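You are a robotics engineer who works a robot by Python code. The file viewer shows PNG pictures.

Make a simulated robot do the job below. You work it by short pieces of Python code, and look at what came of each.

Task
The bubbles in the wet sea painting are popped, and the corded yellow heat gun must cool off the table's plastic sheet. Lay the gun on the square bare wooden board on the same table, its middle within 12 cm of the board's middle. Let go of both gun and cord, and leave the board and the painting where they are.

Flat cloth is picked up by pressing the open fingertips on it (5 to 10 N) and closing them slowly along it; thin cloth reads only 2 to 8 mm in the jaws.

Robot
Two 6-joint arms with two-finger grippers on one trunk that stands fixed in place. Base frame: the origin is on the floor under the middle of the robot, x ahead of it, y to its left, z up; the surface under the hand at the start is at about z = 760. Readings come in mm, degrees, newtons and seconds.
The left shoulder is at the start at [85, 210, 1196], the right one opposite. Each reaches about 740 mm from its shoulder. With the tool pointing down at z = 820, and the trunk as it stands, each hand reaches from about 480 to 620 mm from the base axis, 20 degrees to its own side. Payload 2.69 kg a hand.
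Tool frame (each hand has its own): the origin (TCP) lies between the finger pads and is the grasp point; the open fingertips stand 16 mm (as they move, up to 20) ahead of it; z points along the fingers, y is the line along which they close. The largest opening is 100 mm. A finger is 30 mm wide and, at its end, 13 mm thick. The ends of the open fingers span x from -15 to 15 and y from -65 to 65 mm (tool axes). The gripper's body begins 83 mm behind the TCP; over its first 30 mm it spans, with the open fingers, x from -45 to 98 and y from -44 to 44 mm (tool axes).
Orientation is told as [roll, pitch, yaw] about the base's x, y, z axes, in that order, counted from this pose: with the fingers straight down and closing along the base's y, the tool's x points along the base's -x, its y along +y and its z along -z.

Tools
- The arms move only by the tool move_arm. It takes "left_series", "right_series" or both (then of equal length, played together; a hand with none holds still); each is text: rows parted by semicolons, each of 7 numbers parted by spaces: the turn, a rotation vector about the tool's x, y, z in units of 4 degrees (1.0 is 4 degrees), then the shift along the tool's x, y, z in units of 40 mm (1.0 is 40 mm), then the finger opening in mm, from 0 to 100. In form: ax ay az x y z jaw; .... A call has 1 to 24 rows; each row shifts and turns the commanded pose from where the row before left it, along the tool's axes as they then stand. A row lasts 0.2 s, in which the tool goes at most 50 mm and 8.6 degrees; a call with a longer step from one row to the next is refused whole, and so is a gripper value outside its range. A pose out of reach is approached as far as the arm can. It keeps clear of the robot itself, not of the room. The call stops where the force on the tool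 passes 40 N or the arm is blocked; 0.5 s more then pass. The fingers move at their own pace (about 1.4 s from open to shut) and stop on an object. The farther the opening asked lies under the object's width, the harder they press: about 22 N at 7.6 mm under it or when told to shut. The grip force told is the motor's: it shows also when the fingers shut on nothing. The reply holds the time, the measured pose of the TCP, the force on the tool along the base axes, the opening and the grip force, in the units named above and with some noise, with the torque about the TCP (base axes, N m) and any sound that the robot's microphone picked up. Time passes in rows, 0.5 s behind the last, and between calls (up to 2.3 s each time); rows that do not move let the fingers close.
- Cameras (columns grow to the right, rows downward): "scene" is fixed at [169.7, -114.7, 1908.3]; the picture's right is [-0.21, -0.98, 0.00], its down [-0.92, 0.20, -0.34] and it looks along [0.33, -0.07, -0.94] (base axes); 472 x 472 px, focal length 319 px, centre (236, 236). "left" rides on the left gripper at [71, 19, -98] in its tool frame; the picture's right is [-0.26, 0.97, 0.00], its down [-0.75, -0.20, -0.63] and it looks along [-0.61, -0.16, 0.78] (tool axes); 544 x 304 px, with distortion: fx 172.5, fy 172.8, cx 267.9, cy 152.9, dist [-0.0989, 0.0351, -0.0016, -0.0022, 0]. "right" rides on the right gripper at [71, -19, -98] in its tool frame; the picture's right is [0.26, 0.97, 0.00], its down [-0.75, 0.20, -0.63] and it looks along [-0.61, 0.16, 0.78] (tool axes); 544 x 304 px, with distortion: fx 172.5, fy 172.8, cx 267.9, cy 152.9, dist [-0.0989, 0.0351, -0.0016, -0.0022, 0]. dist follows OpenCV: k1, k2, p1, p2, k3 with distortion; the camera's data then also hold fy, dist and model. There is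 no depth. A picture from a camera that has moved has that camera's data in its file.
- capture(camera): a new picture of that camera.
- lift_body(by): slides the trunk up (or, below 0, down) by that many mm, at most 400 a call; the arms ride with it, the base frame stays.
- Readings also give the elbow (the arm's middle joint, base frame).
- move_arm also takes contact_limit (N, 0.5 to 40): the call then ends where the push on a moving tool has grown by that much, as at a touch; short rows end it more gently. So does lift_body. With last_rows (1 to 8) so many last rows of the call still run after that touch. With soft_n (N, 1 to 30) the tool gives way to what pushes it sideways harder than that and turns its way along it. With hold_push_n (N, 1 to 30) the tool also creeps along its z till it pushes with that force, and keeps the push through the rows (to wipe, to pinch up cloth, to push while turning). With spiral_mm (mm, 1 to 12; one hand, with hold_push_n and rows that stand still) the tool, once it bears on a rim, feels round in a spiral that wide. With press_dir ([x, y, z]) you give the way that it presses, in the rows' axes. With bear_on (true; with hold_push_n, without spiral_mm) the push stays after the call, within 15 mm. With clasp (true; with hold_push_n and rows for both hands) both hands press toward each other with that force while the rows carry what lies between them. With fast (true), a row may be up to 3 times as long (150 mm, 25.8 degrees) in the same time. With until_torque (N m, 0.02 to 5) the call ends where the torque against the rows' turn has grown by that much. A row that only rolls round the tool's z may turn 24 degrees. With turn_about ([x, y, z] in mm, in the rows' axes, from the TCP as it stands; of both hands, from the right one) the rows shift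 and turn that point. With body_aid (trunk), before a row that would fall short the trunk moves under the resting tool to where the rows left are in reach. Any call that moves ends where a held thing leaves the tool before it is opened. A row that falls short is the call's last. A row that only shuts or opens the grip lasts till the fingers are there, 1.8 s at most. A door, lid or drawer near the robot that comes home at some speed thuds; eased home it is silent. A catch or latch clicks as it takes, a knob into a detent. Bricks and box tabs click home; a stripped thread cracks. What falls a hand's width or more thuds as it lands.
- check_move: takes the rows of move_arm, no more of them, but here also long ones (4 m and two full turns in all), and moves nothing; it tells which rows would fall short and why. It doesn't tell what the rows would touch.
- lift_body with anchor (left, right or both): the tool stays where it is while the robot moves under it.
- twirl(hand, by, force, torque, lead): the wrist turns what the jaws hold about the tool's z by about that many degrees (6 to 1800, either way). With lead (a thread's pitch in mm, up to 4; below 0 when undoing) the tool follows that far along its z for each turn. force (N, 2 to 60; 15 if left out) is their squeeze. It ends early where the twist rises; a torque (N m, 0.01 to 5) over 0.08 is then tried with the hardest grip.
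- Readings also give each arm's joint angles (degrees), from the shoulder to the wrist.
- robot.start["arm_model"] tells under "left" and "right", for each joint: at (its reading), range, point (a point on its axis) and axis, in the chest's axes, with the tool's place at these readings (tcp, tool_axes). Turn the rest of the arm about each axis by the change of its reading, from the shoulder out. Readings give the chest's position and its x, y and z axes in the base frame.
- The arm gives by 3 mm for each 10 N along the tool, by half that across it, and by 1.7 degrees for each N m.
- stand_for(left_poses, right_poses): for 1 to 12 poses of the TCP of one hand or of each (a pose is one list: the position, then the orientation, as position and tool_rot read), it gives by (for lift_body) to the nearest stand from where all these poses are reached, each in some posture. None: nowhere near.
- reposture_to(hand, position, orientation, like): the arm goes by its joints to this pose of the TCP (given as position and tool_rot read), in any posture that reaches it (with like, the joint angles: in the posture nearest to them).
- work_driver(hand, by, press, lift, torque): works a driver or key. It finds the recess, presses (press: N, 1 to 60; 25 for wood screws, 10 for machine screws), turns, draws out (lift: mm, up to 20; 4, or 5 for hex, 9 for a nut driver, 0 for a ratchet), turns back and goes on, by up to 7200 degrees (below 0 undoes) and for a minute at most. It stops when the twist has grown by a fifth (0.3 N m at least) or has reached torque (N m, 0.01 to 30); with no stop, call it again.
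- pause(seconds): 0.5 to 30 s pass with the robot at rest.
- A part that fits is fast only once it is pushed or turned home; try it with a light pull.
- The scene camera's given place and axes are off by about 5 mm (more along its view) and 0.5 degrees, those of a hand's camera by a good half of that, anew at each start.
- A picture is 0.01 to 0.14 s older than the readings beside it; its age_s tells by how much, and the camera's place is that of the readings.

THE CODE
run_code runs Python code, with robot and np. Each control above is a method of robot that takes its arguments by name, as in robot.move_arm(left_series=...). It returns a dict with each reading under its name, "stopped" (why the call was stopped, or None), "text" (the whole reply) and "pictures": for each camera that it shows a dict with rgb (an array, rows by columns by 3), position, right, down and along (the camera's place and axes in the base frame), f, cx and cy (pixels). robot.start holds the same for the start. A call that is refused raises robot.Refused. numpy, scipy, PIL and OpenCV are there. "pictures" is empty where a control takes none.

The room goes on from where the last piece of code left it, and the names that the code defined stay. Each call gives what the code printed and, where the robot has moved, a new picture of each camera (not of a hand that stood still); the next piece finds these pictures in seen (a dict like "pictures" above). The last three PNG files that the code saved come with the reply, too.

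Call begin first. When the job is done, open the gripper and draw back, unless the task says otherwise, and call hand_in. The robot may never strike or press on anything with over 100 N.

Request:
begin()

```text
The code runs in /workdir/runs/start0.
time: 0.0
left_position: [532.4, 382.9, 992.5]
left_tool_rot: [0.0, -0.1, 0.0]
left_force: [-0.3, 0.2, -0.7]
left_wrist_torque: [0.0, -0.02, 0.01]
left_gripper_width: 99.9
left_grasp_force: 0.1
left_joint angles: [54.4, 46.4, 0.0, 53.7, -144.2, 115.0, 169.1]
left_elbow: [308.5, 382.4, 1118.6]
right_position: [336.6, -398.4, 993.0]
right_tool_rot: [0.0, 0.0, 0.0]
right_force: [-0.1, 0.1, 0.0]
right_wrist_torque: [0.01, -0.02, -0.01]
right_gripper_width: 99.8
right_grasp_force: 0.1
right_joint angles: [5.1, 86.8, 0.0, 131.9, 90.9, -95.7, 43.6]
right_elbow: [107.2, -499.1, 1175.2]
trunk travel left (down, up): [-747.0, 193.0]
chest position: [1.4, -0.1, 1188.5]
chest axes: [[1.0, 0.0, -0.0001], [0.0, 1.0, 0.0], [0.0001, 0.0, 1.0]]
at 0 s; pictures: scene, right, left
```

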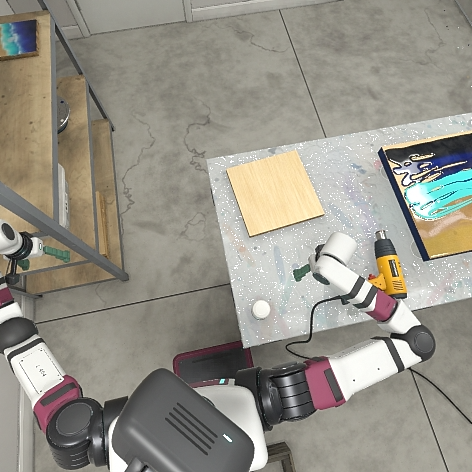

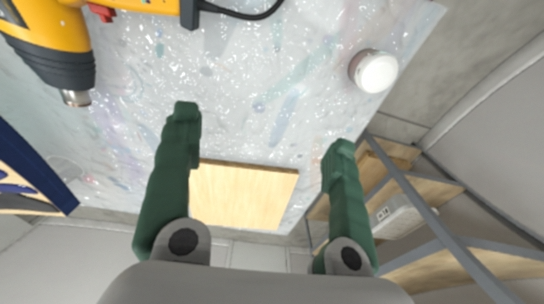

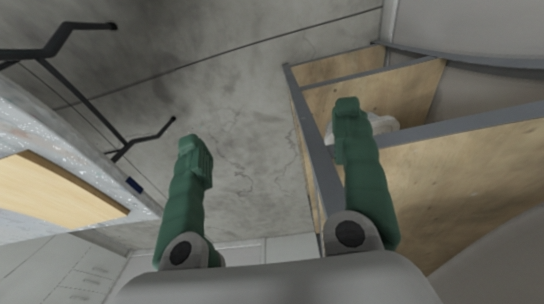

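```python
import numpy as np, cv2
from PIL import Image
s=robot.start
print(s.keys())
for k,v in s['pictures'].items():
    print(k,{a:(b if a!='rgb' else b.shape) for a,b in v.items()})
print(s['arm_model'])
def save(p,name,box=None,sc=3):
    im=Image.fromarray(p['rgb'])
    if box: im=im.crop(box)
    im=im.resize((im.width*sc,im.height*sc),Image.LANCZOS); im.save(name)
save(s['pictures']['scene'],'a.png',(190,100,472,400),4)
save(s['pictures']['right'],'b.png',None,2)
```

```text
dict_keys(['stopped', 'text', 'time', 'left_position', 'left_tool_rot', 'left_force', 'left_wrist_torque', 'left_gripper_width', 'left_grasp_force', 'left_joint angles', 'left_elbow', 'right_position', 'right_tool_rot', 'right_force', 'right_wrist_torque', 'right_gripper_width', 'right_grasp_force', 'right_joint angles', 'right_elbow', 'trunk travel left (down, up)', 'chest position', 'chest axes', 'pictures', 'arm_model'])
scene {'position': array([ 169.7, -114.7, 1908.3]), 'right': array([-0.2077, -0.9782,  0.    ]), 'down': array([-0.9206,  0.1954, -0.3382]), 'along': array([ 0.3308, -0.0702, -0.9411]), 'f': 319.0, 'cx': 236.0, 'cy': 236.0, 'age_s': 0.034, 'rgb': (472, 472, 3)}
right {'position': array([ 264.1, -417.6, 1093. ]), 'right': array([-2.581e-01,  9.661e-01, -4.000e-04]), 'down': array([0.7508, 0.2009, 0.6292]), 'along': array([ 0.608 ,  0.1622, -0.7772]), 'f': 172.5, 'cx': 267.9, 'cy': 152.9, 'fy': 172.8, 'dist': array([-0.0989,  0.0351, -0.0016, -0.0022,  0.    ]), 'model': 'radial', 'age_s': 0.034, 'rgb': (304, 544, 3)}
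left {'position': array([ 461.5,  400.4, 1091.9]), 'right': array([0.258 , 0.9662, 0.0018]), 'down': array([ 0.7504, -0.2016,  0.6295]), 'along': array([ 0.6086, -0.161 , -0.777 ]), 'f': 172.5, 'cx': 267.9, 'cy': 152.9, 'fy': 172.8, 'dist': array([-0.0989,  0.0351, -0.0016, -0.0022,  0.    ]), 'model': 'radial', 'age_s': 0.047, 'rgb': (304, 544, 3)}
{'left': {'at': [54.36, 46.39, 0.0, 53.69, -144.23, 115.03, 169.09], 'range': [[-66.0, 170.0], [-23.0, 147.0], [0.0, 0.0], [2.0, 144.0], [-164.0, 164.0], [-115.0, 115.0], [-172.0, 172.0]], 'point': [[69.8, 148.0, 0.1], [85.2, 209.9, 7.6], [146.5, 263.1, -21.9], [305.4, 380.6, -69.3], [378.6, 411.1, -57.6], [531.7, 382.7, 10.1], [531.8, 382.7, -44.9]], 'axis': [[0.0, -0.9553, -0.2955], [0.5826, -0.2401, 0.7765], [0.0, 0.0, 0.0], [0.3965, -0.75, -0.5295], [-0.8896, -0.1714, -0.4234], [-0.1892, 0.9819, -0.0001], [-0.0003, 0.0, 1.0]], 'slides': [False, False, False, False, False, False, False], 'tcp': [531.8, 382.7, -194.9], 'tool_axes': [[-1.0, 0.0001, -0.0003], [0.0001, 1.0, 0.0], [0.0003, 0.0, -1.0]]}, 'right': {'at': [5.09, 86.76, 0.0, 131.93, 90.9, -95.73, 43.62], 'range': [[-66.0, 170.0], [-23.0, 147.0], [0.0, 0.0], [2.0, 144.0], [-164.0, 164.0], [-115.0, 115.0], [-172.0, 172.0]], 'point': [[69.8, -148.0, 0.1], [71.5, -212.2, 0.1], [74.2, -298.3, -4.6], [107.8, -498.5, -13.4], [181.0, -466.8, -5.4], [335.6, -398.2, 10.6], [335.6, -398.2, -44.4]], 'axis': [[0.0, -0.9553, 0.2955], [-0.996, -0.0262, -0.0848], [0.0, 0.0, 0.0], [-0.0832, -0.0575, 0.9949], [0.7204, 0.6863, 0.0999], [0.6898, -0.724, 0.0], [0.0001, 0.0001, -1.0]], 'slides': [False, False, False, False, False, False, False], 'tcp': [335.6, -398.2, -194.4], 'tool_axes': [[-1.0, 0.0001, -0.0001], [0.0001, 1.0, 0.0001], [0.0001, 0.0001, -1.0]]}}
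at 0 s; pictures: a.png, b.png
```

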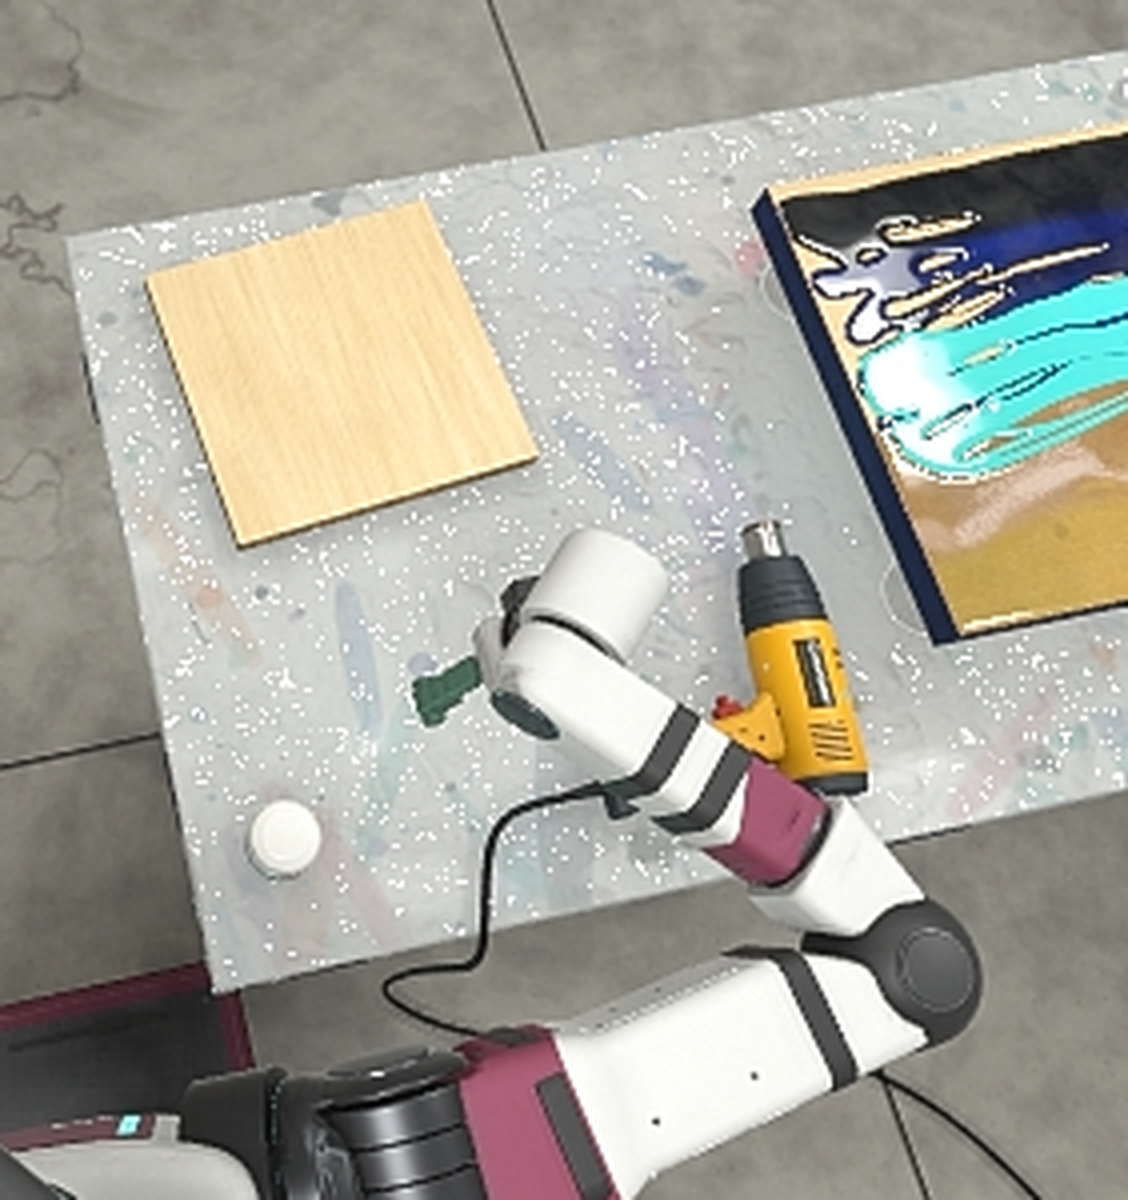

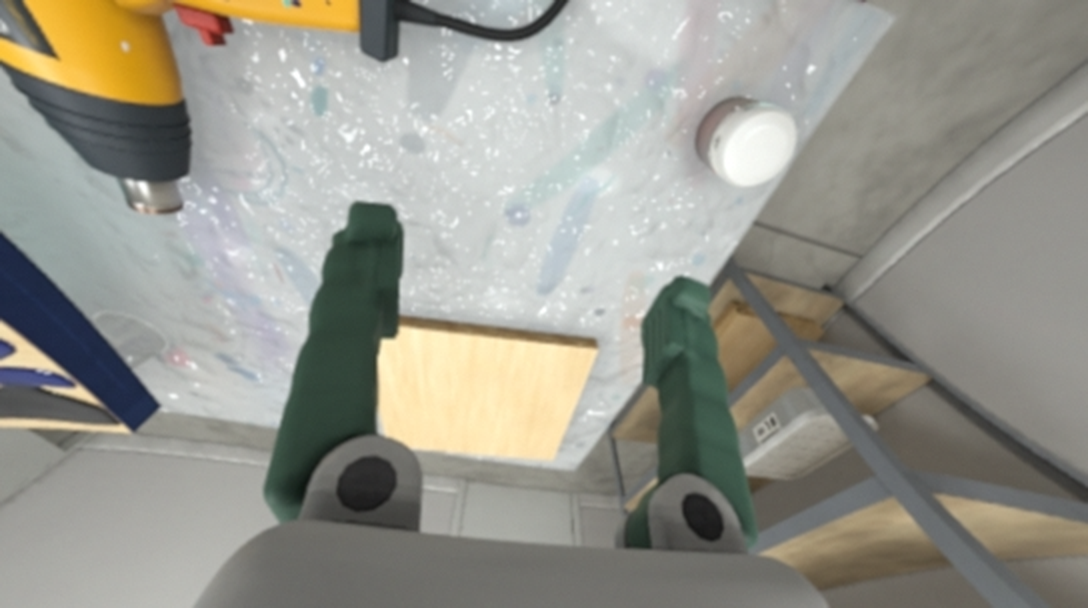

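```python
from scipy.spatial.transform import Rotation as Rot
np.set_printoptions(precision=1,suppress=True)
def ray(p,u,v):
    if 'dist' in p:
        K=np.array([[p['f'],0,p['cx']],[0,p['fy'],p['cy']],[0,0,1]])
        x,y=cv2.undistortPointsIter(np.array([[[u,v]]],float),K,np.array(p['dist']),None,None,(3,100,1e-9))[0,0]
    else: x,y=(u-p['cx'])/p['f'],(v-p['cy'])/p['f']
    d=x*p['right']+y*p['down']+p['along']; return d/np.linalg.norm(d)
def bp(p,u,v,z):
    d=ray(p,u,v); return p['position']+d*(z-p['position'][2])/d[2]
def proj(p,P):
    q=np.array(P,float)-p['position']; x,y,z=q@p['right'],q@p['down'],q@p['along']; x/=z;y/=z
    if 'dist' in p:
        k1,k2,p1,p2,k3=p['dist']; r=x*x+y*y; g=1+k1*r+k2*r*r
        x,y=x*g+2*p1*x*y+p2*(r+2*x*x), y*g+p1*(r+2*y*y)+2*p2*x*y
        return np.array([p['cx']+p['f']*x,p['cy']+p['fy']*y])
    return np.array([p['cx']+p['f']*x,p['cy']+p['f']*y])
def tri(obs):
    A=np.zeros((3,3));b=np.zeros(3)
    for p,u,v in obs:
        d=ray(p,u,v);M=np.eye(3)-np.outer(d,d);A+=M;b+=M@p['position']
    P=np.linalg.solve(A,b)
    return P,[np.round(proj(p,P)-[u,v],1).tolist() for p,u,v in obs]
S0=s['pictures']['scene'];R0=s['pictures']['right'];L0=s['pictures']['left']
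def sc(u,v): return (190+u/4-.5,100+v/4-.5)
for n,(u,v) in dict(b1=(146,276),b2=(424,201),b3=(538,455),b4=(239,544)).items(): print(n,bp(S0,*sc(u,v),772))
for n,(u,v) in dict(t1=(66,238),t2=(213,993),t3=(1128,790),jar=(284,838)).items(): print(n,bp(S0,*sc(u,v),760))
for n,(u,v) in dict(noz=(762,522),blk=(785,625),rear=(832,790),trig=(725,705),foot=(620,805),cord=(500,825),p1=(935,642),p2=(752,208)).items(): print(n,bp(S0,*sc(u,v),790))
print('b4',tri([(S0,*sc(239,544)),(R0,597/2,349/2)]))
print('b1',tri([(S0,*sc(146,276)),(R0,555/2,459/2)]))
print('jar',tri([(S0,*sc(284,838)),(R0,757/2,147/2)]))
print('noz',tri([(S0,*sc(762,522)),(R0,156/2,208/2)]))
print('trig',tri([(S0,*sc(722,702)),(R0,213/2,38/2)]))
print('tcorner',tri([(S0,*sc(213,993)),(R0,893/2,15/2)]))
```

```text
b1 [ 865.1 -220.4  772. ]
b2 [ 893.2 -523.2  772. ]
b3 [ 590.  -553.3  772. ]
b4 [ 560.7 -249.   772. ]
t1 [ 934.7 -148.6  760. ]
t2 [ 173.9 -139.   760. ]
t3 [ 171.3 -976.7  760. ]
jar [ 287.2 -228.1  760. ]
noz [ 474.  -731.4  790. ]
blk [ 374.6 -716.   790. ]
rear [ 224.9 -701.8  790. ]
trig [ 315.7 -636.8  790. ]
foot [ 250.9 -517.   790. ]
cord [ 256.1 -410.2  790. ]
p1 [ 331.2 -843.3  790. ]
p2 [ 803.4 -844.7  790. ]
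b4 (array([ 562.8, -250.9,  772.3]), [[0.4, -0.6], [0.9, -0.6]])
b1 (array([ 861.5, -220. ,  777.9]), [[0.0, -0.0], [0.0, -0.0]])
jar (array([ 282.8, -224. ,  802.3]), [[-0.0, 0.0], [-0.0, 0.1]])
noz (array([ 469. , -723.6,  805.5]), [[0.3, 0.2], [0.7, 0.5]])
trig (array([ 315.8, -621.9,  818.2]), [[-0.1, -0.2], [-0.4, -0.8]])
tcorner (array([ 173.4, -139.7,  739.3]), [[0.1, 0.2], [-0.4, 0.7]])
at 0 s; pictures: none, as the robot has not moved
```

```python
from scipy.optimize import least_squares
AM=s['arm_model']
Rb=np.diag([-1.,1,-1])
def rpy2R(r): return Rot.from_euler('xyz',r,degrees=True).as_matrix()@Rb
def R2rpy(R): return Rot.from_matrix(R@Rb.T).as_euler('xyz',degrees=True)
def fk(h,q,chest=np.array([1.4,0,1188.5]),allp=False):
    m=AM[h];R=np.eye(3);t=np.zeros(3);pts=[]
    for i in range(7):
        a=np.array(m['axis'][i]);p=np.array(m['point'][i]);pts.append(R@p+t+chest)
        if np.linalg.norm(a)<.5: continue
        r=Rot.from_rotvec(a/np.linalg.norm(a)*np.radians(q[i]-m['at'][i])).as_matrix()
        t=t+R@(p-r@p);R=R@r
    P=R@np.array(m['tcp'])+t+chest;T=R@np.array(m['tool_axes']).T
    return (P,T,pts) if allp else (P,T)
idx=[0,1,3,4,5,6]
def ik(h,P,R,q0,dz=0):
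    m=AM[h];lo=np.array(m['range'])[idx,0];hi=np.array(m['range'])[idx,1];ch=np.array([1.4,0,1188.5+dz])
    def full(x):
        q=np.zeros(7);q[idx]=x;return q
    def f(x):
        p,T=fk(h,full(x),ch);return np.r_[p-P,Rot.from_matrix(T@R.T).as_rotvec()*300]
    r=least_squares(f,np.clip(np.array(q0)[idx],lo+.01,hi-.01),bounds=(lo,hi),max_nfev=60)
    return full(r.x),np.linalg.norm(r.fun)
q0=s['right_joint angles']
print(fk('right',q0))
def Rz(a): return Rot.from_euler('z',a,degrees=True).as_matrix()
def Rx(a): return Rot.from_euler('x',a,degrees=True).as_matrix()
def Ry(a): return Rot.from_euler('y',a,degrees=True).as_matrix()
for dz in (0,-100,-180):
  for roll,pitch in [(0,0),(-15,0),(-20,-15),(0,-30),(-15,-30),(0,-40)]:
    Rg=Rx(roll)@Ry(pitch)@Rb
    q,e=ik('right',np.array([350,-712,800]),Rg,q0,dz)
    out=f'{dz} {roll} {pitch} pick {e:.0f} {q.round()}'
    for yaw in (0,30,60,90):
        off=Rz(yaw)@np.array([0,-80,0])
        q2,e2=ik('right',np.array([727,-386,812])+off,Rz(yaw)@Rg,q,dz)
        out+=f' | {yaw}: {e2:.0f}'
    print(out)
```

```text
(array([ 337.2, -398.4,  994.3]), array([[-1.,  0.,  0.],
       [ 0.,  1., -0.],
       [-0., -0., -1.]]))
0 0 0 pick 52 [ 31.  58.   0.  23.  50. -73. -45.] | 0: 153 | 30: 181 | 60: 197 | 90: 196
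0 -15 0 pick 20 [ 32.  54.   0.  20.  36. -63. -40.] | 0: 143 | 30: 155 | 60: 162 | 90: 161
0 -20 -15 pick 0 [ 14.  57.   0.  44.  48. -54. -33.] | 0: 106 | 30: 124 | 60: 145 | 90: 162
0 0 -30 pick 26 [ 18.  64.   0.  25.  89. -57. -62.] | 0: 89 | 30: 139 | 60: 186 | 90: 220
0 -15 -30 pick 0 [  8.  61.   0.  43.  77. -43. -50.] | 0: 80 | 30: 115 | 60: 156 | 90: 190
0 0 -40 pick 26 [ 14.  65.   0.  24. 105. -53. -72.] | 0: 74 | 30: 132 | 60: 188 | 90: 232
-100 0 0 pick 32 [ 39.  65.   0.  23.  48. -86. -46.] | 0: 135 | 30: 163 | 60: 179 | 90: 178
-100 -15 0 pick 0 [ 32.  63.   0.  35.  40. -81. -37.] | 0: 123 | 30: 135 | 60: 141 | 90: 140
-100 -20 -15 pick 0 [  2.  72.   0.  68.  58. -64. -19.] | 0: 82 | 30: 100 | 60: 121 | 90: 140
-100 0 -30 pick 1 [ 24.  73.   0.  25.  88. -69. -59.] | 0: 63 | 30: 116 | 60: 165 | 90: 202
-100 -15 -30 pick 0 [ -9.  78.   0.  68.  82. -45. -29.] | 0: 52 | 30: 89 | 60: 132 | 90: 169
-100 0 -40 pick 0 [ 10.  75.   0.  34. 108. -61. -62.] | 0: 45 | 30: 106 | 60: 165 | 90: 212
-180 0 0 pick 27 [ 48.  70.   0.  23.  44. -95. -47.] | 0: 129 | 30: 158 | 60: 173 | 90: 173
-180 -15 0 pick 0 [ 31.  71.   0.  47.  45. -93. -33.] | 0: 117 | 30: 127 | 60: 133 | 90: 132
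-180 -20 -15 pick 0 [ -2.  86.   0.  74.  71. -67. -15.] | 0: 73 | 30: 91 | 60: 112 | 90: 132
-180 0 -30 pick 0 [ 10.  85.   0.  46. 100. -71. -44.] | 0: 54 | 30: 107 | 60: 157 | 90: 195
-180 -15 -30 pick 0 [-20.  96.   0.  74. 101. -40. -26.] | 0: 41 | 30: 79 | 60: 122 | 90: 160
-180 0 -40 pick 0 [ -2.  88.   0.  49. 120. -58. -51.] | 0: 32 | 30: 95 | 60: 156 | 90: 204
at 0 s; pictures: none, as the robot has not moved
```

```python
last=s
def pose(h='right'): return np.array(last[h+'_position'],float),rpy2R(last[h+'_tool_rot'])
def mkrows(way,jaw,h='right',step=30,astep=6,start=None):
    P,R=start if start else pose(h);rows=[]
    for P1,R1 in way:
        P1=np.array(P1,float);rv=Rot.from_matrix(R.T@R1).as_rotvec()
        n=max(1,int(np.ceil(max(np.linalg.norm(P1-P)/step,np.degrees(np.linalg.norm(rv))/astep))))
        d=(P1-P)/n
        for i in range(n):
            sh=R.T@d
            rows.append(list(np.degrees(rv/n)/4)+list(sh/40)+[jaw])
            R=R@Rot.from_rotvec(rv/n).as_matrix()
        P=P1
    return rows
def txt(rows): return '; '.join(' '.join(f'{x:.4f}' for x in r) for r in rows)
def show(r,h='right'):
    print('stopped',r['stopped'],'|',*[f"{k}={r.get(h+'_'+k)}" for k in ('position','tool_rot','force','wrist_torque','gripper_width','grasp_force','joint angles','elbow')],'chest',r.get('chest position'))
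    for l in r['text'].split('\n'):
        if any(w in l.lower() for w in ('sound','short','heard','slip')): print('  !',l)
def go(way,jaw,h='right',step=30,astep=6,**kw):
    global last
    rows=mkrows(way,jaw,h,step,astep)
    for i in range(0,len(rows),24):
        last=robot.move_arm(**{h+'_series':txt(rows[i:i+24])},**kw);show(last,h)
        if last['stopped']: break
    return last
def chk(way,jaw,h='right',step=60,astep=12):
    r=robot.check_move(**{h+'_series':txt(mkrows(way,jaw,h,step,astep))});print(r['text']);return r
for P in [(300,-500,993),(270,-600,993),(270,-640,993)]:
    print(ik('right',np.array(P),Rb,q0))
chk([((270,-620,993),Rb)],100)
```

```text
(array([-22.9, 115.9,   0. , 111.1, 108.7, -62.4,  14.1]), np.float64(24.141664778691542))
(array([-37. , 118.5,   0. ,  84. , 126.6, -60.2, -18.9]), np.float64(19.384283253045357))
(array([-36.6, 115.8,   0. ,  77.3, 126.1, -62.2, -24.8]), np.float64(2.695932411976204e-13))
right hand would fall short: row 1, 2, 3, 4 (row 1: the arm can't take that pose from this posture; short by 20.0 mm and 0.0 degrees; the last pose is in reach with the trunk moved by 50.0 mm; with body_aid the robot looks for a place from which the rows are in reach)
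at 0 s; pictures: scene
```

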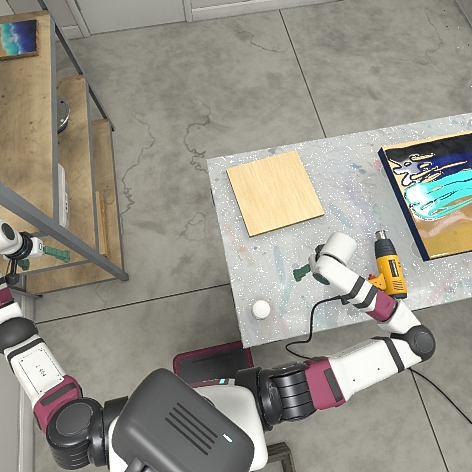

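```python
import time
rng=np.random.default_rng(0)
def ikall(h,P,R,dz=0,n=16):
    m=AM[h];lo=np.array(m['range'])[:,0];hi=np.array(m['range'])[:,1];out=[]
    for i in range(n):
        q,e=ik(h,np.array(P,float),R,rng.uniform(lo,hi),dz)
        if e<1 and not any(np.abs(q-o).max()<3 for o in out): out.append(q)
    return out
t=time.time()
for P,R in [((336,-398,993),Rb),((340,-520,993),Rb),((350,-620,993),Rb),((350,-620,930),Rb),((350,-700,930),Rx(-15)@Ry(-20)@Rb)]:
    print(P,[ (q.round().tolist(),fk('right',q,allp=True)[2][3].round().tolist()) for q in ikall('right',P,R)])
print(time.time()-t)
chk([((370,-500,960),Rb),((350,-620,950),Rb)],100)
```

```text
(336, -398, 993) [([10.0, 82.0, 0.0, 104.0, -96.0, 102.0, -163.0], [124.0, -495.0, 1153.0]), ([5.0, 87.0, 0.0, 132.0, 91.0, -95.0, 44.0], [108.0, -499.0, 1176.0])]
(340, -520, 993) [([-5.0, 98.0, 0.0, 106.0, 96.0, -83.0, 15.0], [92.0, -498.0, 1224.0]), ([-40.0, 135.0, 0.0, 100.0, 134.0, -45.0, -5.0], [167.0, -427.0, 1350.0]), ([-46.0, 125.0, 0.0, 78.0, -41.0, 55.0, 152.0], [140.0, -459.0, 1315.0])]
(350, -620, 993) [([17.0, 80.0, 0.0, 73.0, 77.0, -103.0, -12.0], [141.0, -491.0, 1153.0]), ([23.0, 82.0, 0.0, 42.0, -111.0, 100.0, 139.0], [153.0, -490.0, 1168.0])]
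(350, -620, 930) [([20.0, 76.0, 0.0, 40.0, -113.0, 92.0, 138.0], [154.0, -485.0, 1136.0]), ([14.0, 73.0, 0.0, 71.0, 70.0, -97.0, -14.0], [142.0, -483.0, 1114.0])]
(350, -700, 930) [([-6.0, 81.0, 0.0, 73.0, 75.0, -59.0, -18.0], [84.0, -497.0, 1143.0]), ([1.0, 80.0, 0.0, 41.0, -91.0, 59.0, 127.0], [102.0, -496.0, 1140.0])]
2.87693190574646
every row is in reach
at 0 s; pictures: scene
```

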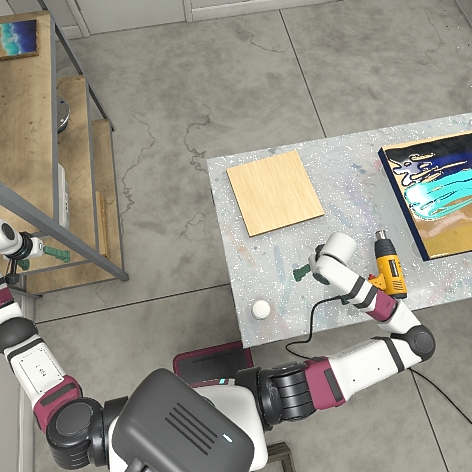

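```python
r1=go([((370,-500,965),Rb)],100); V1=r1['pictures']
r2=go([((330,-620,965),Rb)],100); V2=r2['pictures']
print(V1.keys())
save(V1['right'],'a.png',None,2);save(V2['right'],'b.png',None,2)
```

```text
stopped None | position=[366.8, -501.4, 967.5] tool_rot=[0.1, 0.0, 0.0] force=[-0.2, -0.4, -0.2] wrist_torque=[-0.01, -0.01, 0.02] gripper_width=99.8 grasp_force=0.1 joint angles=[8.4, 77.7, 0.0, 105.1, 80.4, -100.9, 17.5] elbow=[120.9, -489.8, 1133.7] chest [0.9, 0.3, 1188.5]
stopped None | position=[331.9, -618.1, 967.3] tool_rot=[0.1, 0.0, 0.0] force=[-0.2, -0.1, -0.3] wrist_torque=[0.0, 0.03, 0.0] gripper_width=99.8 grasp_force=0.1 joint angles=[7.1, 82.3, 0.0, 78.3, 81.3, -95.1, -9.6] elbow=[115.8, -496.4, 1154.7] chest [1.4, 0.0, 1188.5]
dict_keys([])
Traceback (most recent call last):
  File "code6", line 5, in <module>
    save(V1['right'],'a.png',None,2);save(V2['right'],'b.png',None,2)
         ~~^^^^^^^^^
KeyError: 'right'
at 3 s; pictures: scene, right
```

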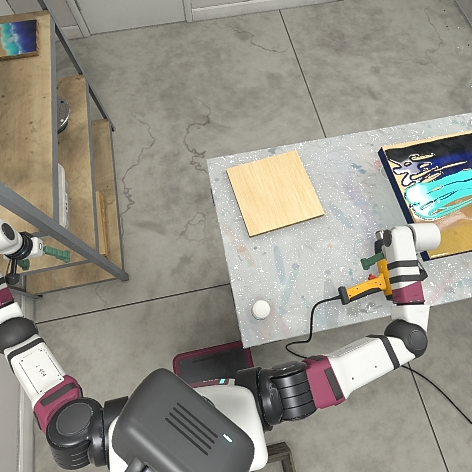

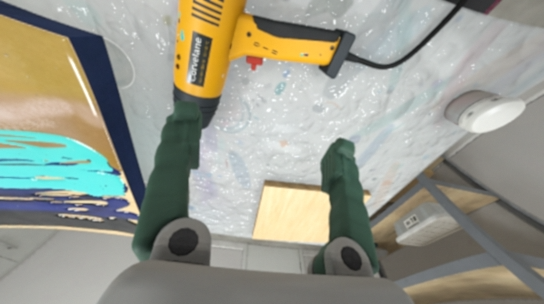

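```python
V2=dict(seen)
chk([((290,-680,950),Rb)],100)
print(ik('right',np.array([290,-680,950]),Rb,last['right_joint angles']))
print(ik('right',np.array([270,-670,960]),Ry(10)@Rb,last['right_joint angles']))
save(V2['right'],'b.png',(100,0,500,200),3)
```

```text
every row is in reach
(array([  9.7,  80.6,   0. ,  58.2,  77.4, -93.1, -28.5]), np.float64(1.390039574611811e-13))
(array([  12.6,   79.1,    0. ,   59.7,   70.4, -104.1,  -26.9]), np.float64(3.049794145558791e-13))
at 3 s; pictures: scene, b.png
```

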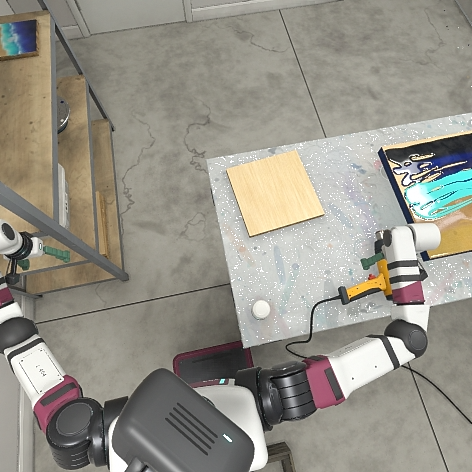

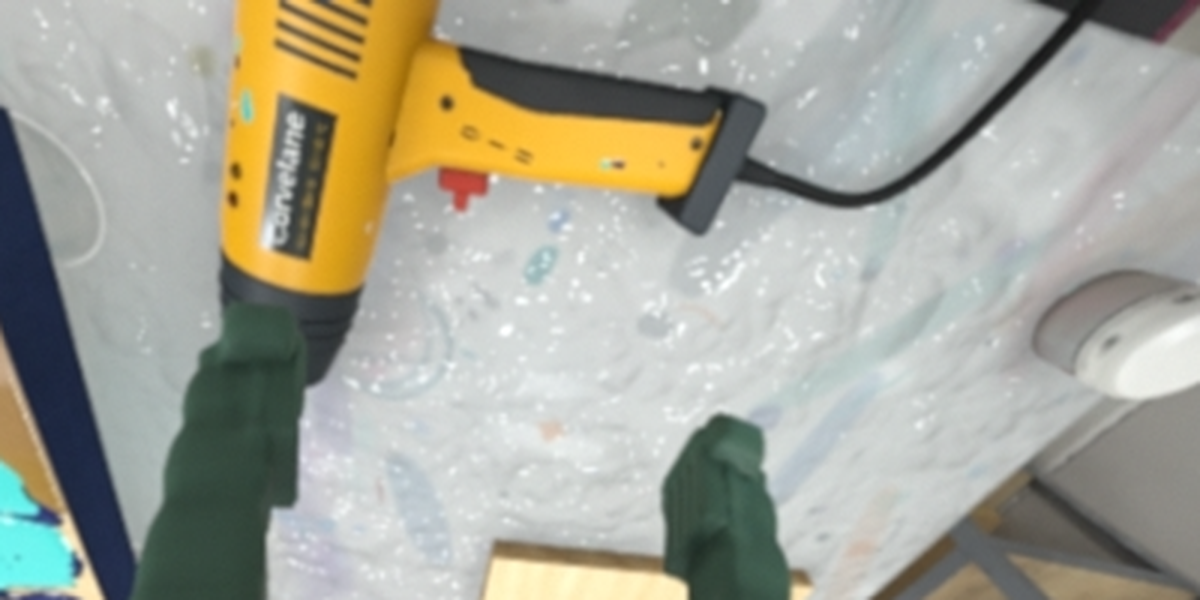

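```python
go([((262,-680,950),Ry(10)@Rb)],100)
V3=robot.capture(camera='right')['pictures']
save(V3['right'],'b.png',(100,0,500,220),3)
def ortho(p,z,x0,x1,y0,y1,k=3,name='o.png',grid=50):
    xs=np.arange(x1,x0,-1/k);ys=np.arange(y1,y0,-1/k)
    X,Y=np.meshgrid(xs,ys,indexing='ij');Q=np.stack([X,Y,np.full_like(X,z)],-1)-p['position']
    w=Q@p['along'];x=Q@p['right']/w;y=Q@p['down']/w
    if 'dist' in p:
        k1,k2,p1,p2,k3=p['dist']; r=x*x+y*y; g=1+k1*r+k2*r*r
        x,y=x*g+2*p1*x*y+p2*(r+2*x*x), y*g+p1*(r+2*y*y)+2*p2*x*y
    u=p['cx']+p['f']*x;v=p['cy']+p.get('fy',p['f'])*y
    im=cv2.remap(p['rgb'],u.astype('f4'),v.astype('f4'),cv2.INTER_CUBIC).copy()
    for gx in range(int(np.ceil(x0/grid)*grid),x1,grid):
        r=int((x1-gx)*k);cv2.line(im,(0,r),(im.shape[1],r),(255,0,255),1);cv2.putText(im,str(gx),(2,r-2),0,.5,(200,0,0),1)
    for gy in range(int(np.ceil(y0/grid)*grid),y1,grid):
        c=int((y1-gy)*k);cv2.line(im,(c,0),(c,im.shape[0]),(255,0,255),1);cv2.putText(im,str(gy),(c+2,14),0,.5,(200,0,0),1)
    Image.fromarray(im).save(name)
ortho(V3['right'],800,170,510,-820,-440,3,'o.png')
```

```text
stopped None | position=[261.1, -679.5, 948.3] tool_rot=[0.0, 9.9, 0.0] force=[0.5, -0.3, 0.2] wrist_torque=[-0.03, 0.0, -0.05] gripper_width=99.8 grasp_force=0.0 joint angles=[13.4, 77.7, 0.0, 55.3, 67.9, -102.4, -30.6] elbow=[134.6, -492.6, 1136.9] chest [1.6, -0.5, 1188.5]
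at 4 s; pictures: scene, right, b.png, o.png
```

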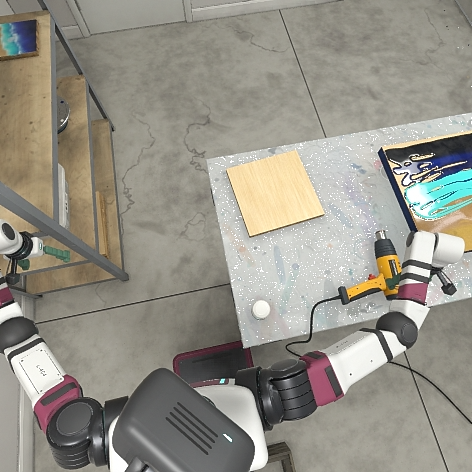

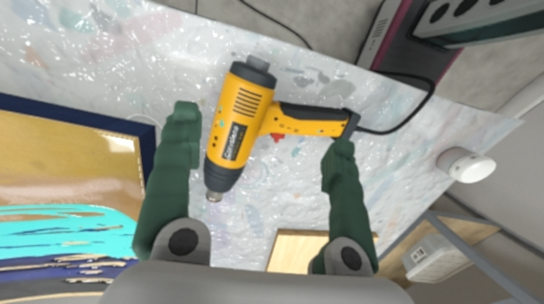

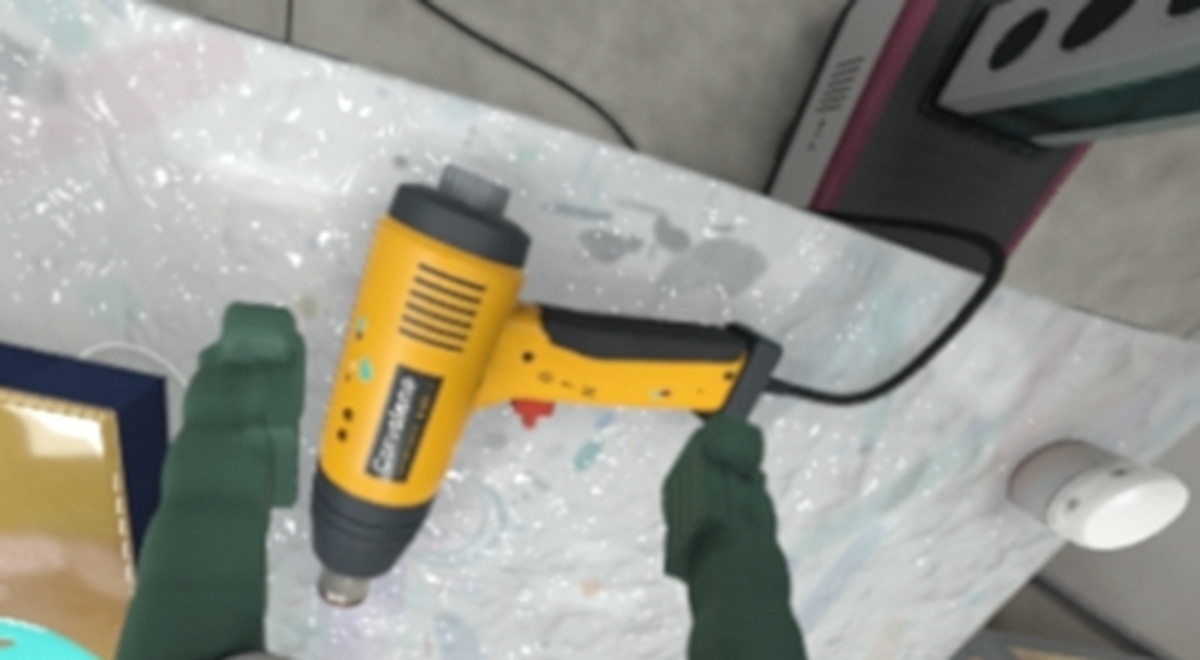

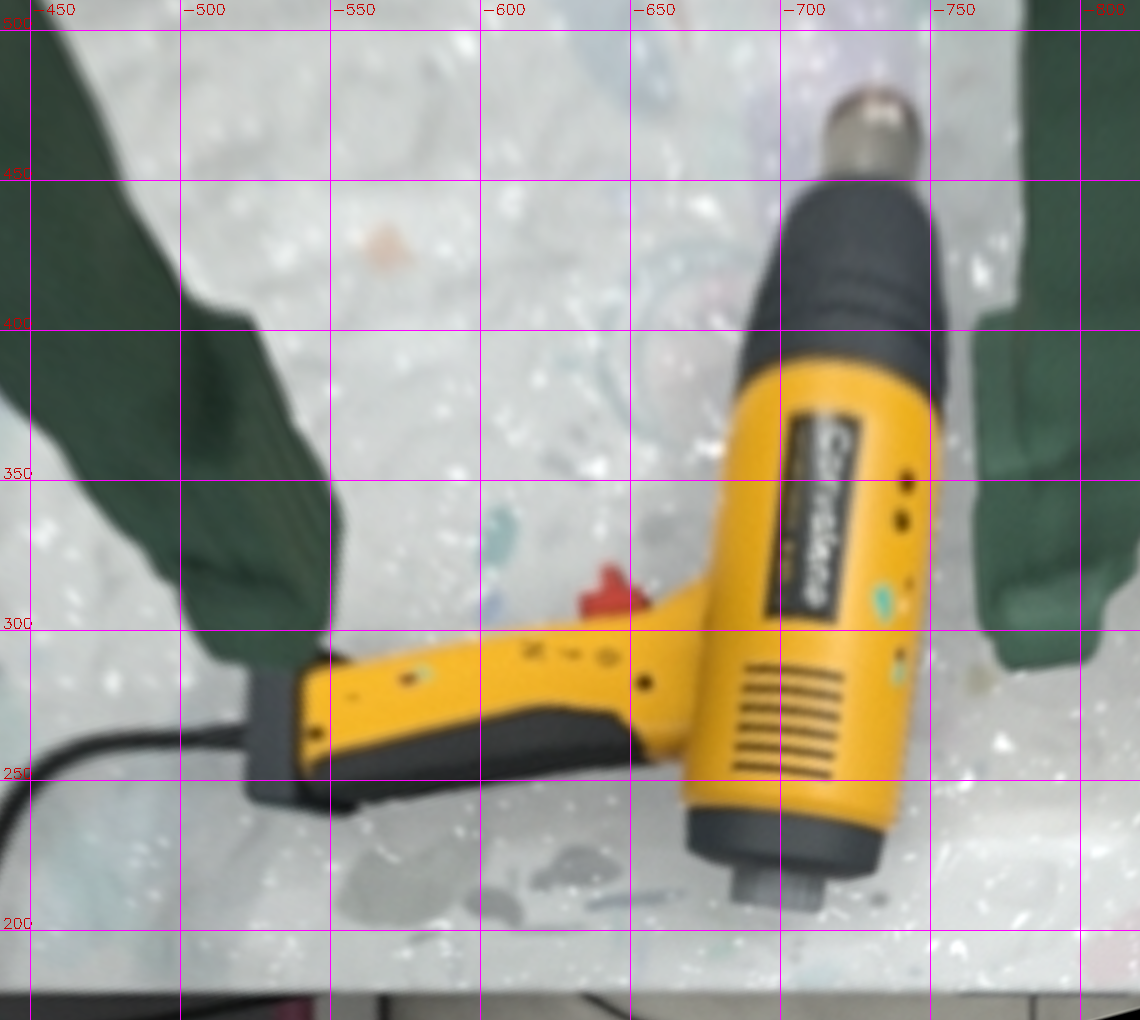

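```python
V3=dict(seen)
def c3(X,Y): return (100+(X+.5)/3-.5,(Y+.5)/3-.5)
F=dict(screw1=((446,103),(528,357)),screw2=((696,144),(728,376)),l1=((280,94),(398,365)),l2=((336,114),(443,378)),l3=((307,259),(403,482)),l4=((261,248),(365,473)),d1=((236,171),(347,414)),d2=((233,199),(342,435)),sw=((460,208),(530,425)),teal=((540,265),(586,455)),orange=((551,431),(591,588)),olive=((203,62),(306,305)),relief=((745,170),(775,385)))
for k,(a,b) in F.items(): print(k,tri([(V2['right'],*c3(*a)),(V3['right'],*c3(*b))]))
print('noz',tri([(V3['right'],*c3(341,596)),(R0,154/2,205/2),(S0,*sc(762,526))]))
ortho(V2['right'],795,170,510,-820,-440,2,'a.png')
ortho(V3['right'],795,170,510,-820,-440,2,'b.png')
ortho(V3['scene'],795,170,510,-820,-440,2,'o.png')
```

```text
screw1 (array([ 281.2, -655.6,  805.8]), [[0.2, -0.2], [-0.2, 0.1]])
screw2 (array([ 267. , -542.4,  795.1]), [[0.0, -0.0], [-0.0, 0.0]])
l1 (array([ 291.9, -716.3,  829.3]), [[0.1, -0.1], [-0.1, 0.1]])
l2 (array([ 293.7, -695.1,  828.1]), [[0.1, -0.1], [-0.1, 0.1]])
l3 (array([ 355.3, -704. ,  826.3]), [[0.1, -0.1], [-0.1, 0.1]])
l4 (array([ 354.4, -724.2,  827. ]), [[0.4, -0.4], [-0.4, 0.3]])
d1 (array([ 326.4, -737.6,  820.1]), [[0.1, -0.1], [-0.1, 0.1]])
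d2 (array([ 337.9, -738.6,  821.6]), [[0.2, -0.2], [-0.2, 0.1]])
sw (array([ 324.7, -640.9,  790. ]), [[0.3, -0.3], [-0.3, 0.2]])
teal (array([ 353.5, -588.9,  752.3]), [[-0.0, -0.0], [0.0, -0.0]])
orange (array([ 468.5, -544.3,  752.2]), [[0.1, -0.1], [-0.1, 0.0]])
olive (array([ 297.9, -780.7,  750.4]), [[0.2, -0.2], [-0.3, 0.2]])
relief (array([ 268.2, -509.9,  788.6]), [[1.8, -1.1], [-1.5, 0.8]])
noz (array([ 468.6, -728.5,  800.3]), [[1.3, -0.4], [1.1, -0.0], [1.0, -0.5]])
at 4 s; pictures: a.png, b.png, o.png
```

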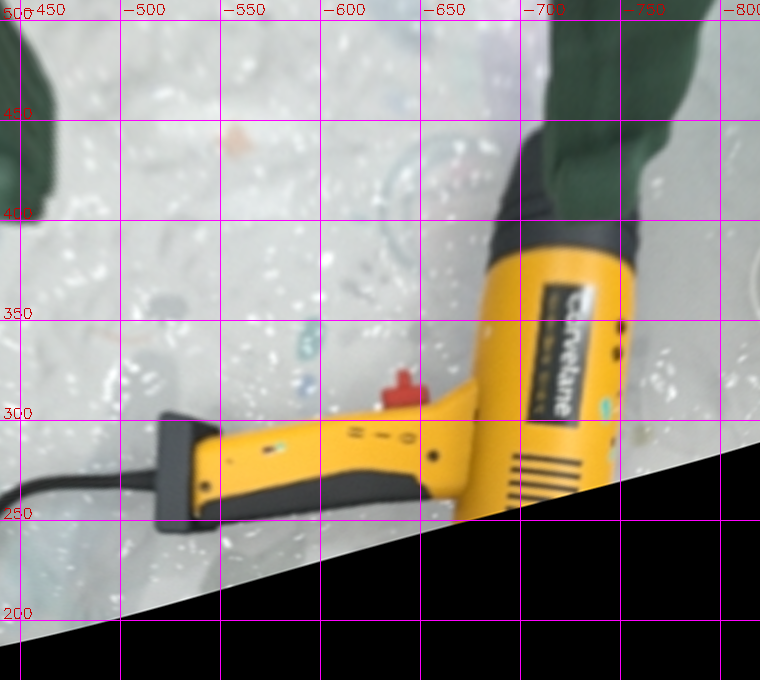

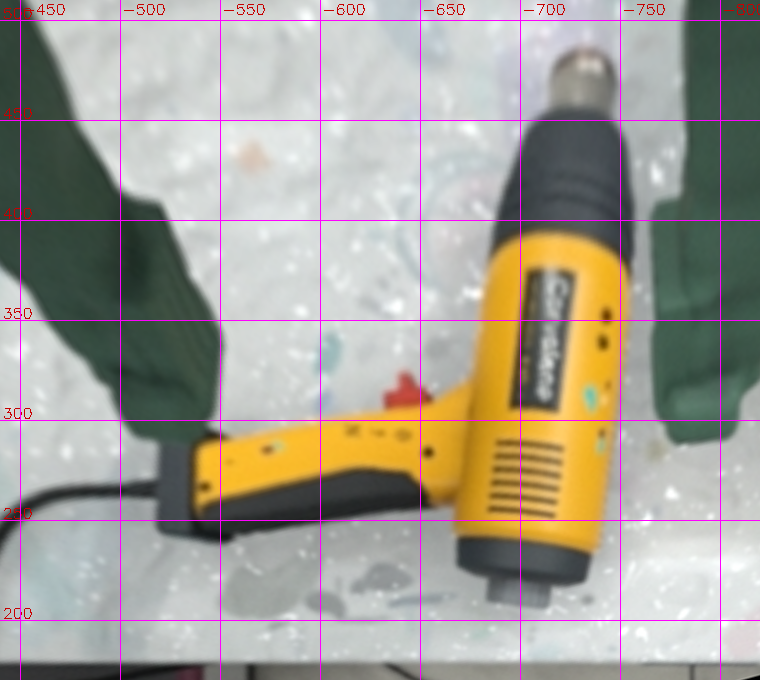

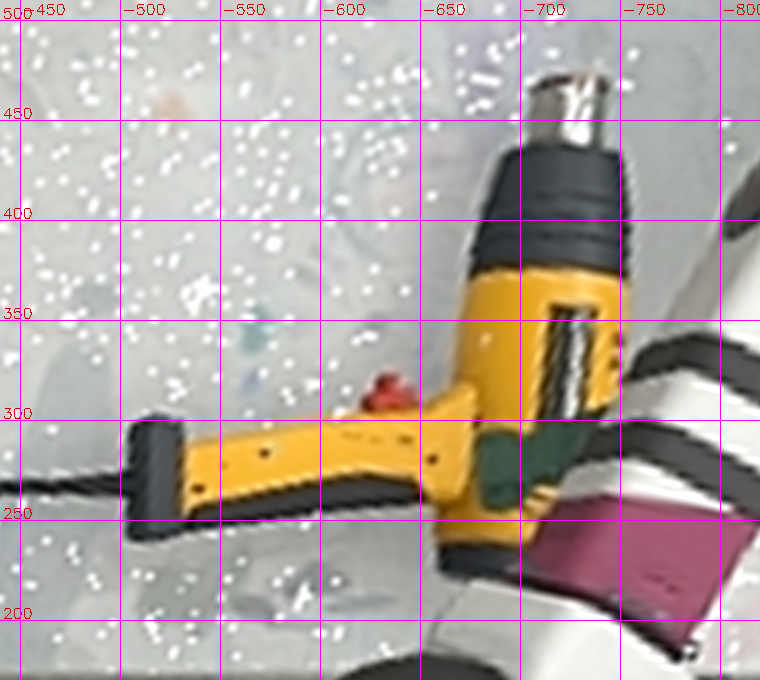

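```python
G0=np.array([335,-714.5,792.]);AZ=-7.2
BC=np.array([727,-386.]);BA=5.4
# outline in gun frame (u,v)
outl=np.array([(137,16),(137,-16),(100,-27),(40,-36),(-113,-33),(-113,33),(-128,15),(-128,-15),(-113,190),(-56,192)])
def margin(Pg,az,ug=10):
    W=(Rz(az)[:2,:2]@(outl-[ug,0]).T).T+Pg[:2]
    B=(Rz(-BA)[:2,:2]@(W-BC).T).T
    return 152-np.abs(B).max(1)
# max wrist reach
for dz in (-100,-150,-200):
  for azr in (-20,-62):
    lo,hi=450,620
    for i in range(8):
        m=(lo+hi)/2;d=Rz(azr)@[1,0,0];R=Rz(azr)@Ry(-35)@Rb
        P=np.array([85,-210,812])+d*(m+205*np.sin(np.radians(35)))
        q,e=ik('right',P,R,[40,40,0,40,30,-60,0],dz)
        if e<.5: lo=m;qq=q
        else: hi=m
    print(dz,azr,lo,qq.round())
for pitch in (20,25,30,35,40):
  for roll in (-10,0,10):
    best=None
    for az in range(-90,40,5):
        R=Rz(az)@Rx(roll)@Ry(-pitch)@Rb
        for x in range(600,760,5):
            for y in range(-500,-320,5):
                Pg=np.array([x,y,812.]);W=Pg-205*R[:,2]
                if np.hypot(W[0]-85,W[1]+210)>520: continue
                m=margin(Pg,az).min()
                if best is None or m>best[0]: best=(round(m,1),az,x,y)
    print(pitch,roll,best)
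```

```text
-100 -20 520.390625 [ 66.  26.   0.  15.  14. -49.  12.]
-100 -62 522.3828125 [ 37.  62.   0.  20.  38. -50.  19.]
-150 -20 529.6875 [ 71.  28.   0.  15.  14. -55.  11.]
-150 -62 531.015625 [ 42.  66.   0.  20.  37. -56.  17.]
-200 -20 534.3359375 [ 76.  30.   0.  15.  14. -60.  10.]
-200 -62 534.3359375 [ 48.  69.   0.  21.  35. -62.  16.]
20 -10 (np.float64(-55.5), -60, 600, -385)
20 0 (np.float64(-9.6), -85, 600, -375)
20 10 (np.float64(13.7), -85, 630, -395)
25 -10 (np.float64(-41.7), -65, 605, -385)
25 0 (np.float64(-5.1), -85, 605, -380)
25 10 (np.float64(17.9), -85, 630, -400)
30 -10 (np.float64(-32.3), -70, 605, -385)
30 0 (np.float64(-2.2), -80, 615, -385)
30 10 (np.float64(19.2), -85, 635, -400)
35 -10 (np.float64(-23.4), -75, 605, -375)
35 0 (np.float64(2.3), -80, 620, -390)
35 10 (np.float64(19.2), -85, 635, -400)
40 -10 (np.float64(-15.7), -80, 600, -370)
40 0 (np.float64(7.3), -80, 625, -390)
40 10 (np.float64(19.2), -85, 635, -400)
at 4 s; pictures: none, as the robot has not moved
```

```python
def Rg(az,pitch=36,roll=-10): return Rz(az)@Rx(roll)@Ry(-pitch)@Rb@Rz(180)
def gp(u,v,w): return G0+Rz(AZ)@np.array([u,v,w])
Pp=gp(12,1,4)
for dz in (-150,-200):
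    print('dz',dz)
    for name,P,R in [('pre',Pp-100*Rg(AZ)[:,2],Rg(AZ)),('pick',Pp,Rg(AZ)),('lift',Pp+[0,0,70],Rg(AZ)),('place',np.array([690,-425,815]),Rg(3))]:
        print(name,[(q.round().tolist(),fk('right',q,np.array([1.4,0,1188.5+dz]),allp=True)[2][3].round().tolist()) for q in ikall('right',P,R,dz,20)])
def box(x,y,z,n=7): return np.array(np.meshgrid(np.linspace(*x,n),np.linspace(*y,n),np.linspace(*z,2*n))).reshape(3,-1).T
def clear(pitch,roll,u,w,jaw):
    R=Rg(0,pitch,roll);out={}
    parts={'f+':np.r_[box((-15,15),(jaw/2,jaw/2+14),(-20,18)),box((-15,15),(jaw/2,jaw/2+24),(-83,-20))],'body':box((-45,98),(-44,44),(-113,-83),15)}
    parts['f-']=parts['f+']*[1,-1,1]
    for k,B in parts.items():
        W=B@R.T+[u,0,w]
        def db(lo,hi): return np.linalg.norm(np.maximum(np.maximum(np.array(lo)-W,W-np.array(hi)),0),axis=1).min()
        bar=np.where(W[:,0]>-113,np.hypot(W[:,1],W[:,2])-36,99).min()
        out[k]=dict(table=round(W[:,2].min()+36),barrel=round(bar),fillet=round(db((-80,30,-18),(-22,45,16))),handle=round(db((-80,45,-18),(-34,190,16))),sw=round(db((-40,62,-12),(-19,88,6))))
    return out
print(clear(36,-10,12,4,92));print(clear(40,-10,14,5,92))
```

```text
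dz -150
pre []
pick [([-18.0, 89.0, 0.0, 72.0, 100.0, -36.0, 157.0], [62.0, -501.0, 1029.0]), ([-10.0, 80.0, 0.0, 41.0, -62.0, 47.0, -63.0], [72.0, -497.0, 988.0])]
lift [([-20.0, 92.0, 0.0, 45.0, -50.0, 48.0, -59.0], [65.0, -501.0, 1045.0]), ([-33.0, 108.0, 0.0, 69.0, 134.0, -32.0, 143.0], [87.0, -489.0, 1117.0])]
place [([63.0, 41.0, 0.0, 18.0, -144.0, 54.0, -33.0], [335.0, -349.0, 992.0]), ([60.0, 30.0, 0.0, 39.0, 22.0, -64.0, 167.0], [343.0, -306.0, 954.0])]
dz -200
pre []
pick [([-28.0, 102.0, 0.0, 72.0, 120.0, -32.0, 151.0], [75.0, -496.0, 1041.0]), ([-17.0, 89.0, 0.0, 44.0, -54.0, 48.0, -60.0], [66.0, -501.0, 978.0])]
lift []
place [([62.0, 32.0, 0.0, 44.0, 22.0, -72.0, 168.0], [347.0, -312.0, 921.0]), ([65.0, 43.0, 0.0, 25.0, -146.0, 63.0, -29.0], [334.0, -356.0, 957.0])]
{'f+': {'table': 25, 'barrel': 11, 'fillet': 74, 'handle': 89, 'sw': 107}, 'body': {'table': 72, 'barrel': 9, 'fillet': 21, 'handle': 20, 'sw': 45}, 'f-': {'table': 7, 'barrel': 9, 'fillet': 4, 'handle': 8, 'sw': 2}}
{'f+': {'table': 26, 'barrel': 11, 'fillet': 74, 'handle': 89, 'sw': 107}, 'body': {'table': 67, 'barrel': 4, 'fillet': 16, 'handle': 15, 'sw': 43}, 'f-': {'table': 8, 'barrel': 9, 'fillet': 4, 'handle': 7, 'sw': 2}}
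at 4 s; pictures: none, as the robot has not moved
```

```python
def maxx(az,pitch,roll,y,dz,seed):
    R=Rg(az,pitch,roll);q=seed;res=None
    for x in range(660,760,3):
        q2,e=ik('right',np.array([x,y,815.]),R,q,dz)
        if e>.5:
            if res: break
            continue
        q=q2;res=(x,q.round().tolist())
    return res
A=[60,30,0,39,22,-64,167];B=[63,41,0,30,-144,54,-33]
for pitch,roll in [(37,0),(37,-5),(37,-10)]:
  for az in (-5,5):
    for nm,seed in (('A',A),('B',B)):
        r=maxx(az,pitch,roll,-422,-200,seed)
        print(pitch,roll,az,nm,r, margin(np.array([r[0],-422]),az,14).round() if r else None)
for dz in (0,-50,-100):
    R=Rg(AZ,37,-5);Pp=gp(14,0,4)
    for name,P in [('pre',Pp+[15,0,120]),('pick',Pp),('lift',Pp+[0,0,70])]:
        print(dz,name,[q.round().tolist() for q in ikall('right',P,R,dz,14)])
```

```text
37 0 -5 A (702, [80.0, 32.0, 0.0, 8.0, 27.0, -56.0, 168.0]) [ 56.  62.  76.  78.  -7.   5. -13. -19. -24. -16.]
37 0 -5 B (696, [71.0, 43.0, 0.0, 11.0, -141.0, 57.0, -26.0]) [ 62.  68.  77.  79. -13.  -1. -19. -25. -25. -17.]
37 0 5 A (696, [73.0, 35.0, 0.0, 22.0, 35.0, -65.0, 159.0]) [ 63.  63.  91.  83.  -9.  -9. -24. -24.  -8.  -8.]
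37 0 5 B (687, [71.0, 45.0, 0.0, 7.0, -133.0, 59.0, -41.0]) [ 72.  72.  92.  84. -18. -18. -33. -33. -17.  -8.]
37 -5 -5 A (708, [75.0, 30.0, 0.0, 16.0, 20.0, -58.0, 172.0]) [ 50.  56.  76.  78.  -1.  11.  -7. -13. -24. -15.]
37 -5 -5 B (702, [75.0, 42.0, 0.0, 6.0, -147.0, 53.0, -26.0]) [ 56.  62.  76.  78.  -7.   5. -13. -19. -24. -16.]
37 -5 5 A (702, [72.0, 33.0, 0.0, 24.0, 29.0, -64.0, 160.0]) [ 57.  57.  91.  82.  -4.  -3. -18. -18.  -5.  -7.]
37 -5 5 B (696, [74.0, 43.0, 0.0, 3.0, -138.0, 54.0, -43.0]) [ 63.  63.  91.  83.  -9.  -9. -24. -24.  -8.  -8.]
37 -10 -5 A (708, [81.0, 29.0, 0.0, 4.0, 14.0, -51.0, 171.0]) [ 50.  56.  76.  78.  -1.  11.  -7. -13. -24. -15.]
37 -10 -5 B (705, [72.0, 41.0, 0.0, 13.0, -154.0, 56.0, -22.0]) [ 53.  59.  76.  78.  -4.   8. -10. -16. -24. -16.]
37 -10 5 A (708, [72.0, 31.0, 0.0, 23.0, 23.0, -61.0, 160.0]) [ 51.  51.  88.  82.   2.   3. -12. -12.  -5.  -6.]
37 -10 5 B (702, [72.0, 42.0, 0.0, 9.0, -143.0, 54.0, -39.0]) [ 57.  57.  91.  82.  -4.  -3. -18. -18.  -5.  -7.]
0 pre [[-2.0, 79.0, 0.0, 58.0, 97.0, -47.0, 147.0], [7.0, 73.0, 0.0, 22.0, -69.0, 56.0, -72.0]]
0 pick []
0 lift [[11.0, 67.0, 0.0, 10.0, -67.0, 55.0, -85.0], [-1.0, 72.0, 0.0, 52.0, 96.0, -45.0, 139.0]]
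-50 pre [[2.0, 80.0, 0.0, 30.0, -66.0, 58.0, -65.0], [-8.0, 87.0, 0.0, 63.0, 104.0, -47.0, 150.0]]
-50 pick [[32.0, 67.0, 0.0, 4.0, 93.0, -55.0, 104.0], [4.0, 69.0, 0.0, 45.0, 95.0, -46.0, 133.0]]
-50 lift [[-8.0, 81.0, 0.0, 61.0, 102.0, -44.0, 146.0], [0.0, 74.0, 0.0, 27.0, -64.0, 54.0, -71.0]]
-100 pre [[-1.0, 86.0, 0.0, 33.0, -63.0, 61.0, -60.0], [-12.0, 96.0, 0.0, 64.0, 114.0, -47.0, 150.0]]
-100 pick [[-5.0, 77.0, 0.0, 58.0, 99.0, -45.0, 144.0], [4.0, 71.0, 0.0, 22.0, -65.0, 54.0, -75.0]]
-100 lift [[-15.0, 91.0, 0.0, 65.0, 112.0, -43.0, 148.0], [-5.0, 81.0, 0.0, 34.0, -60.0, 55.0, -65.0]]
at 4 s; pictures: none, as the robot has not moved
```

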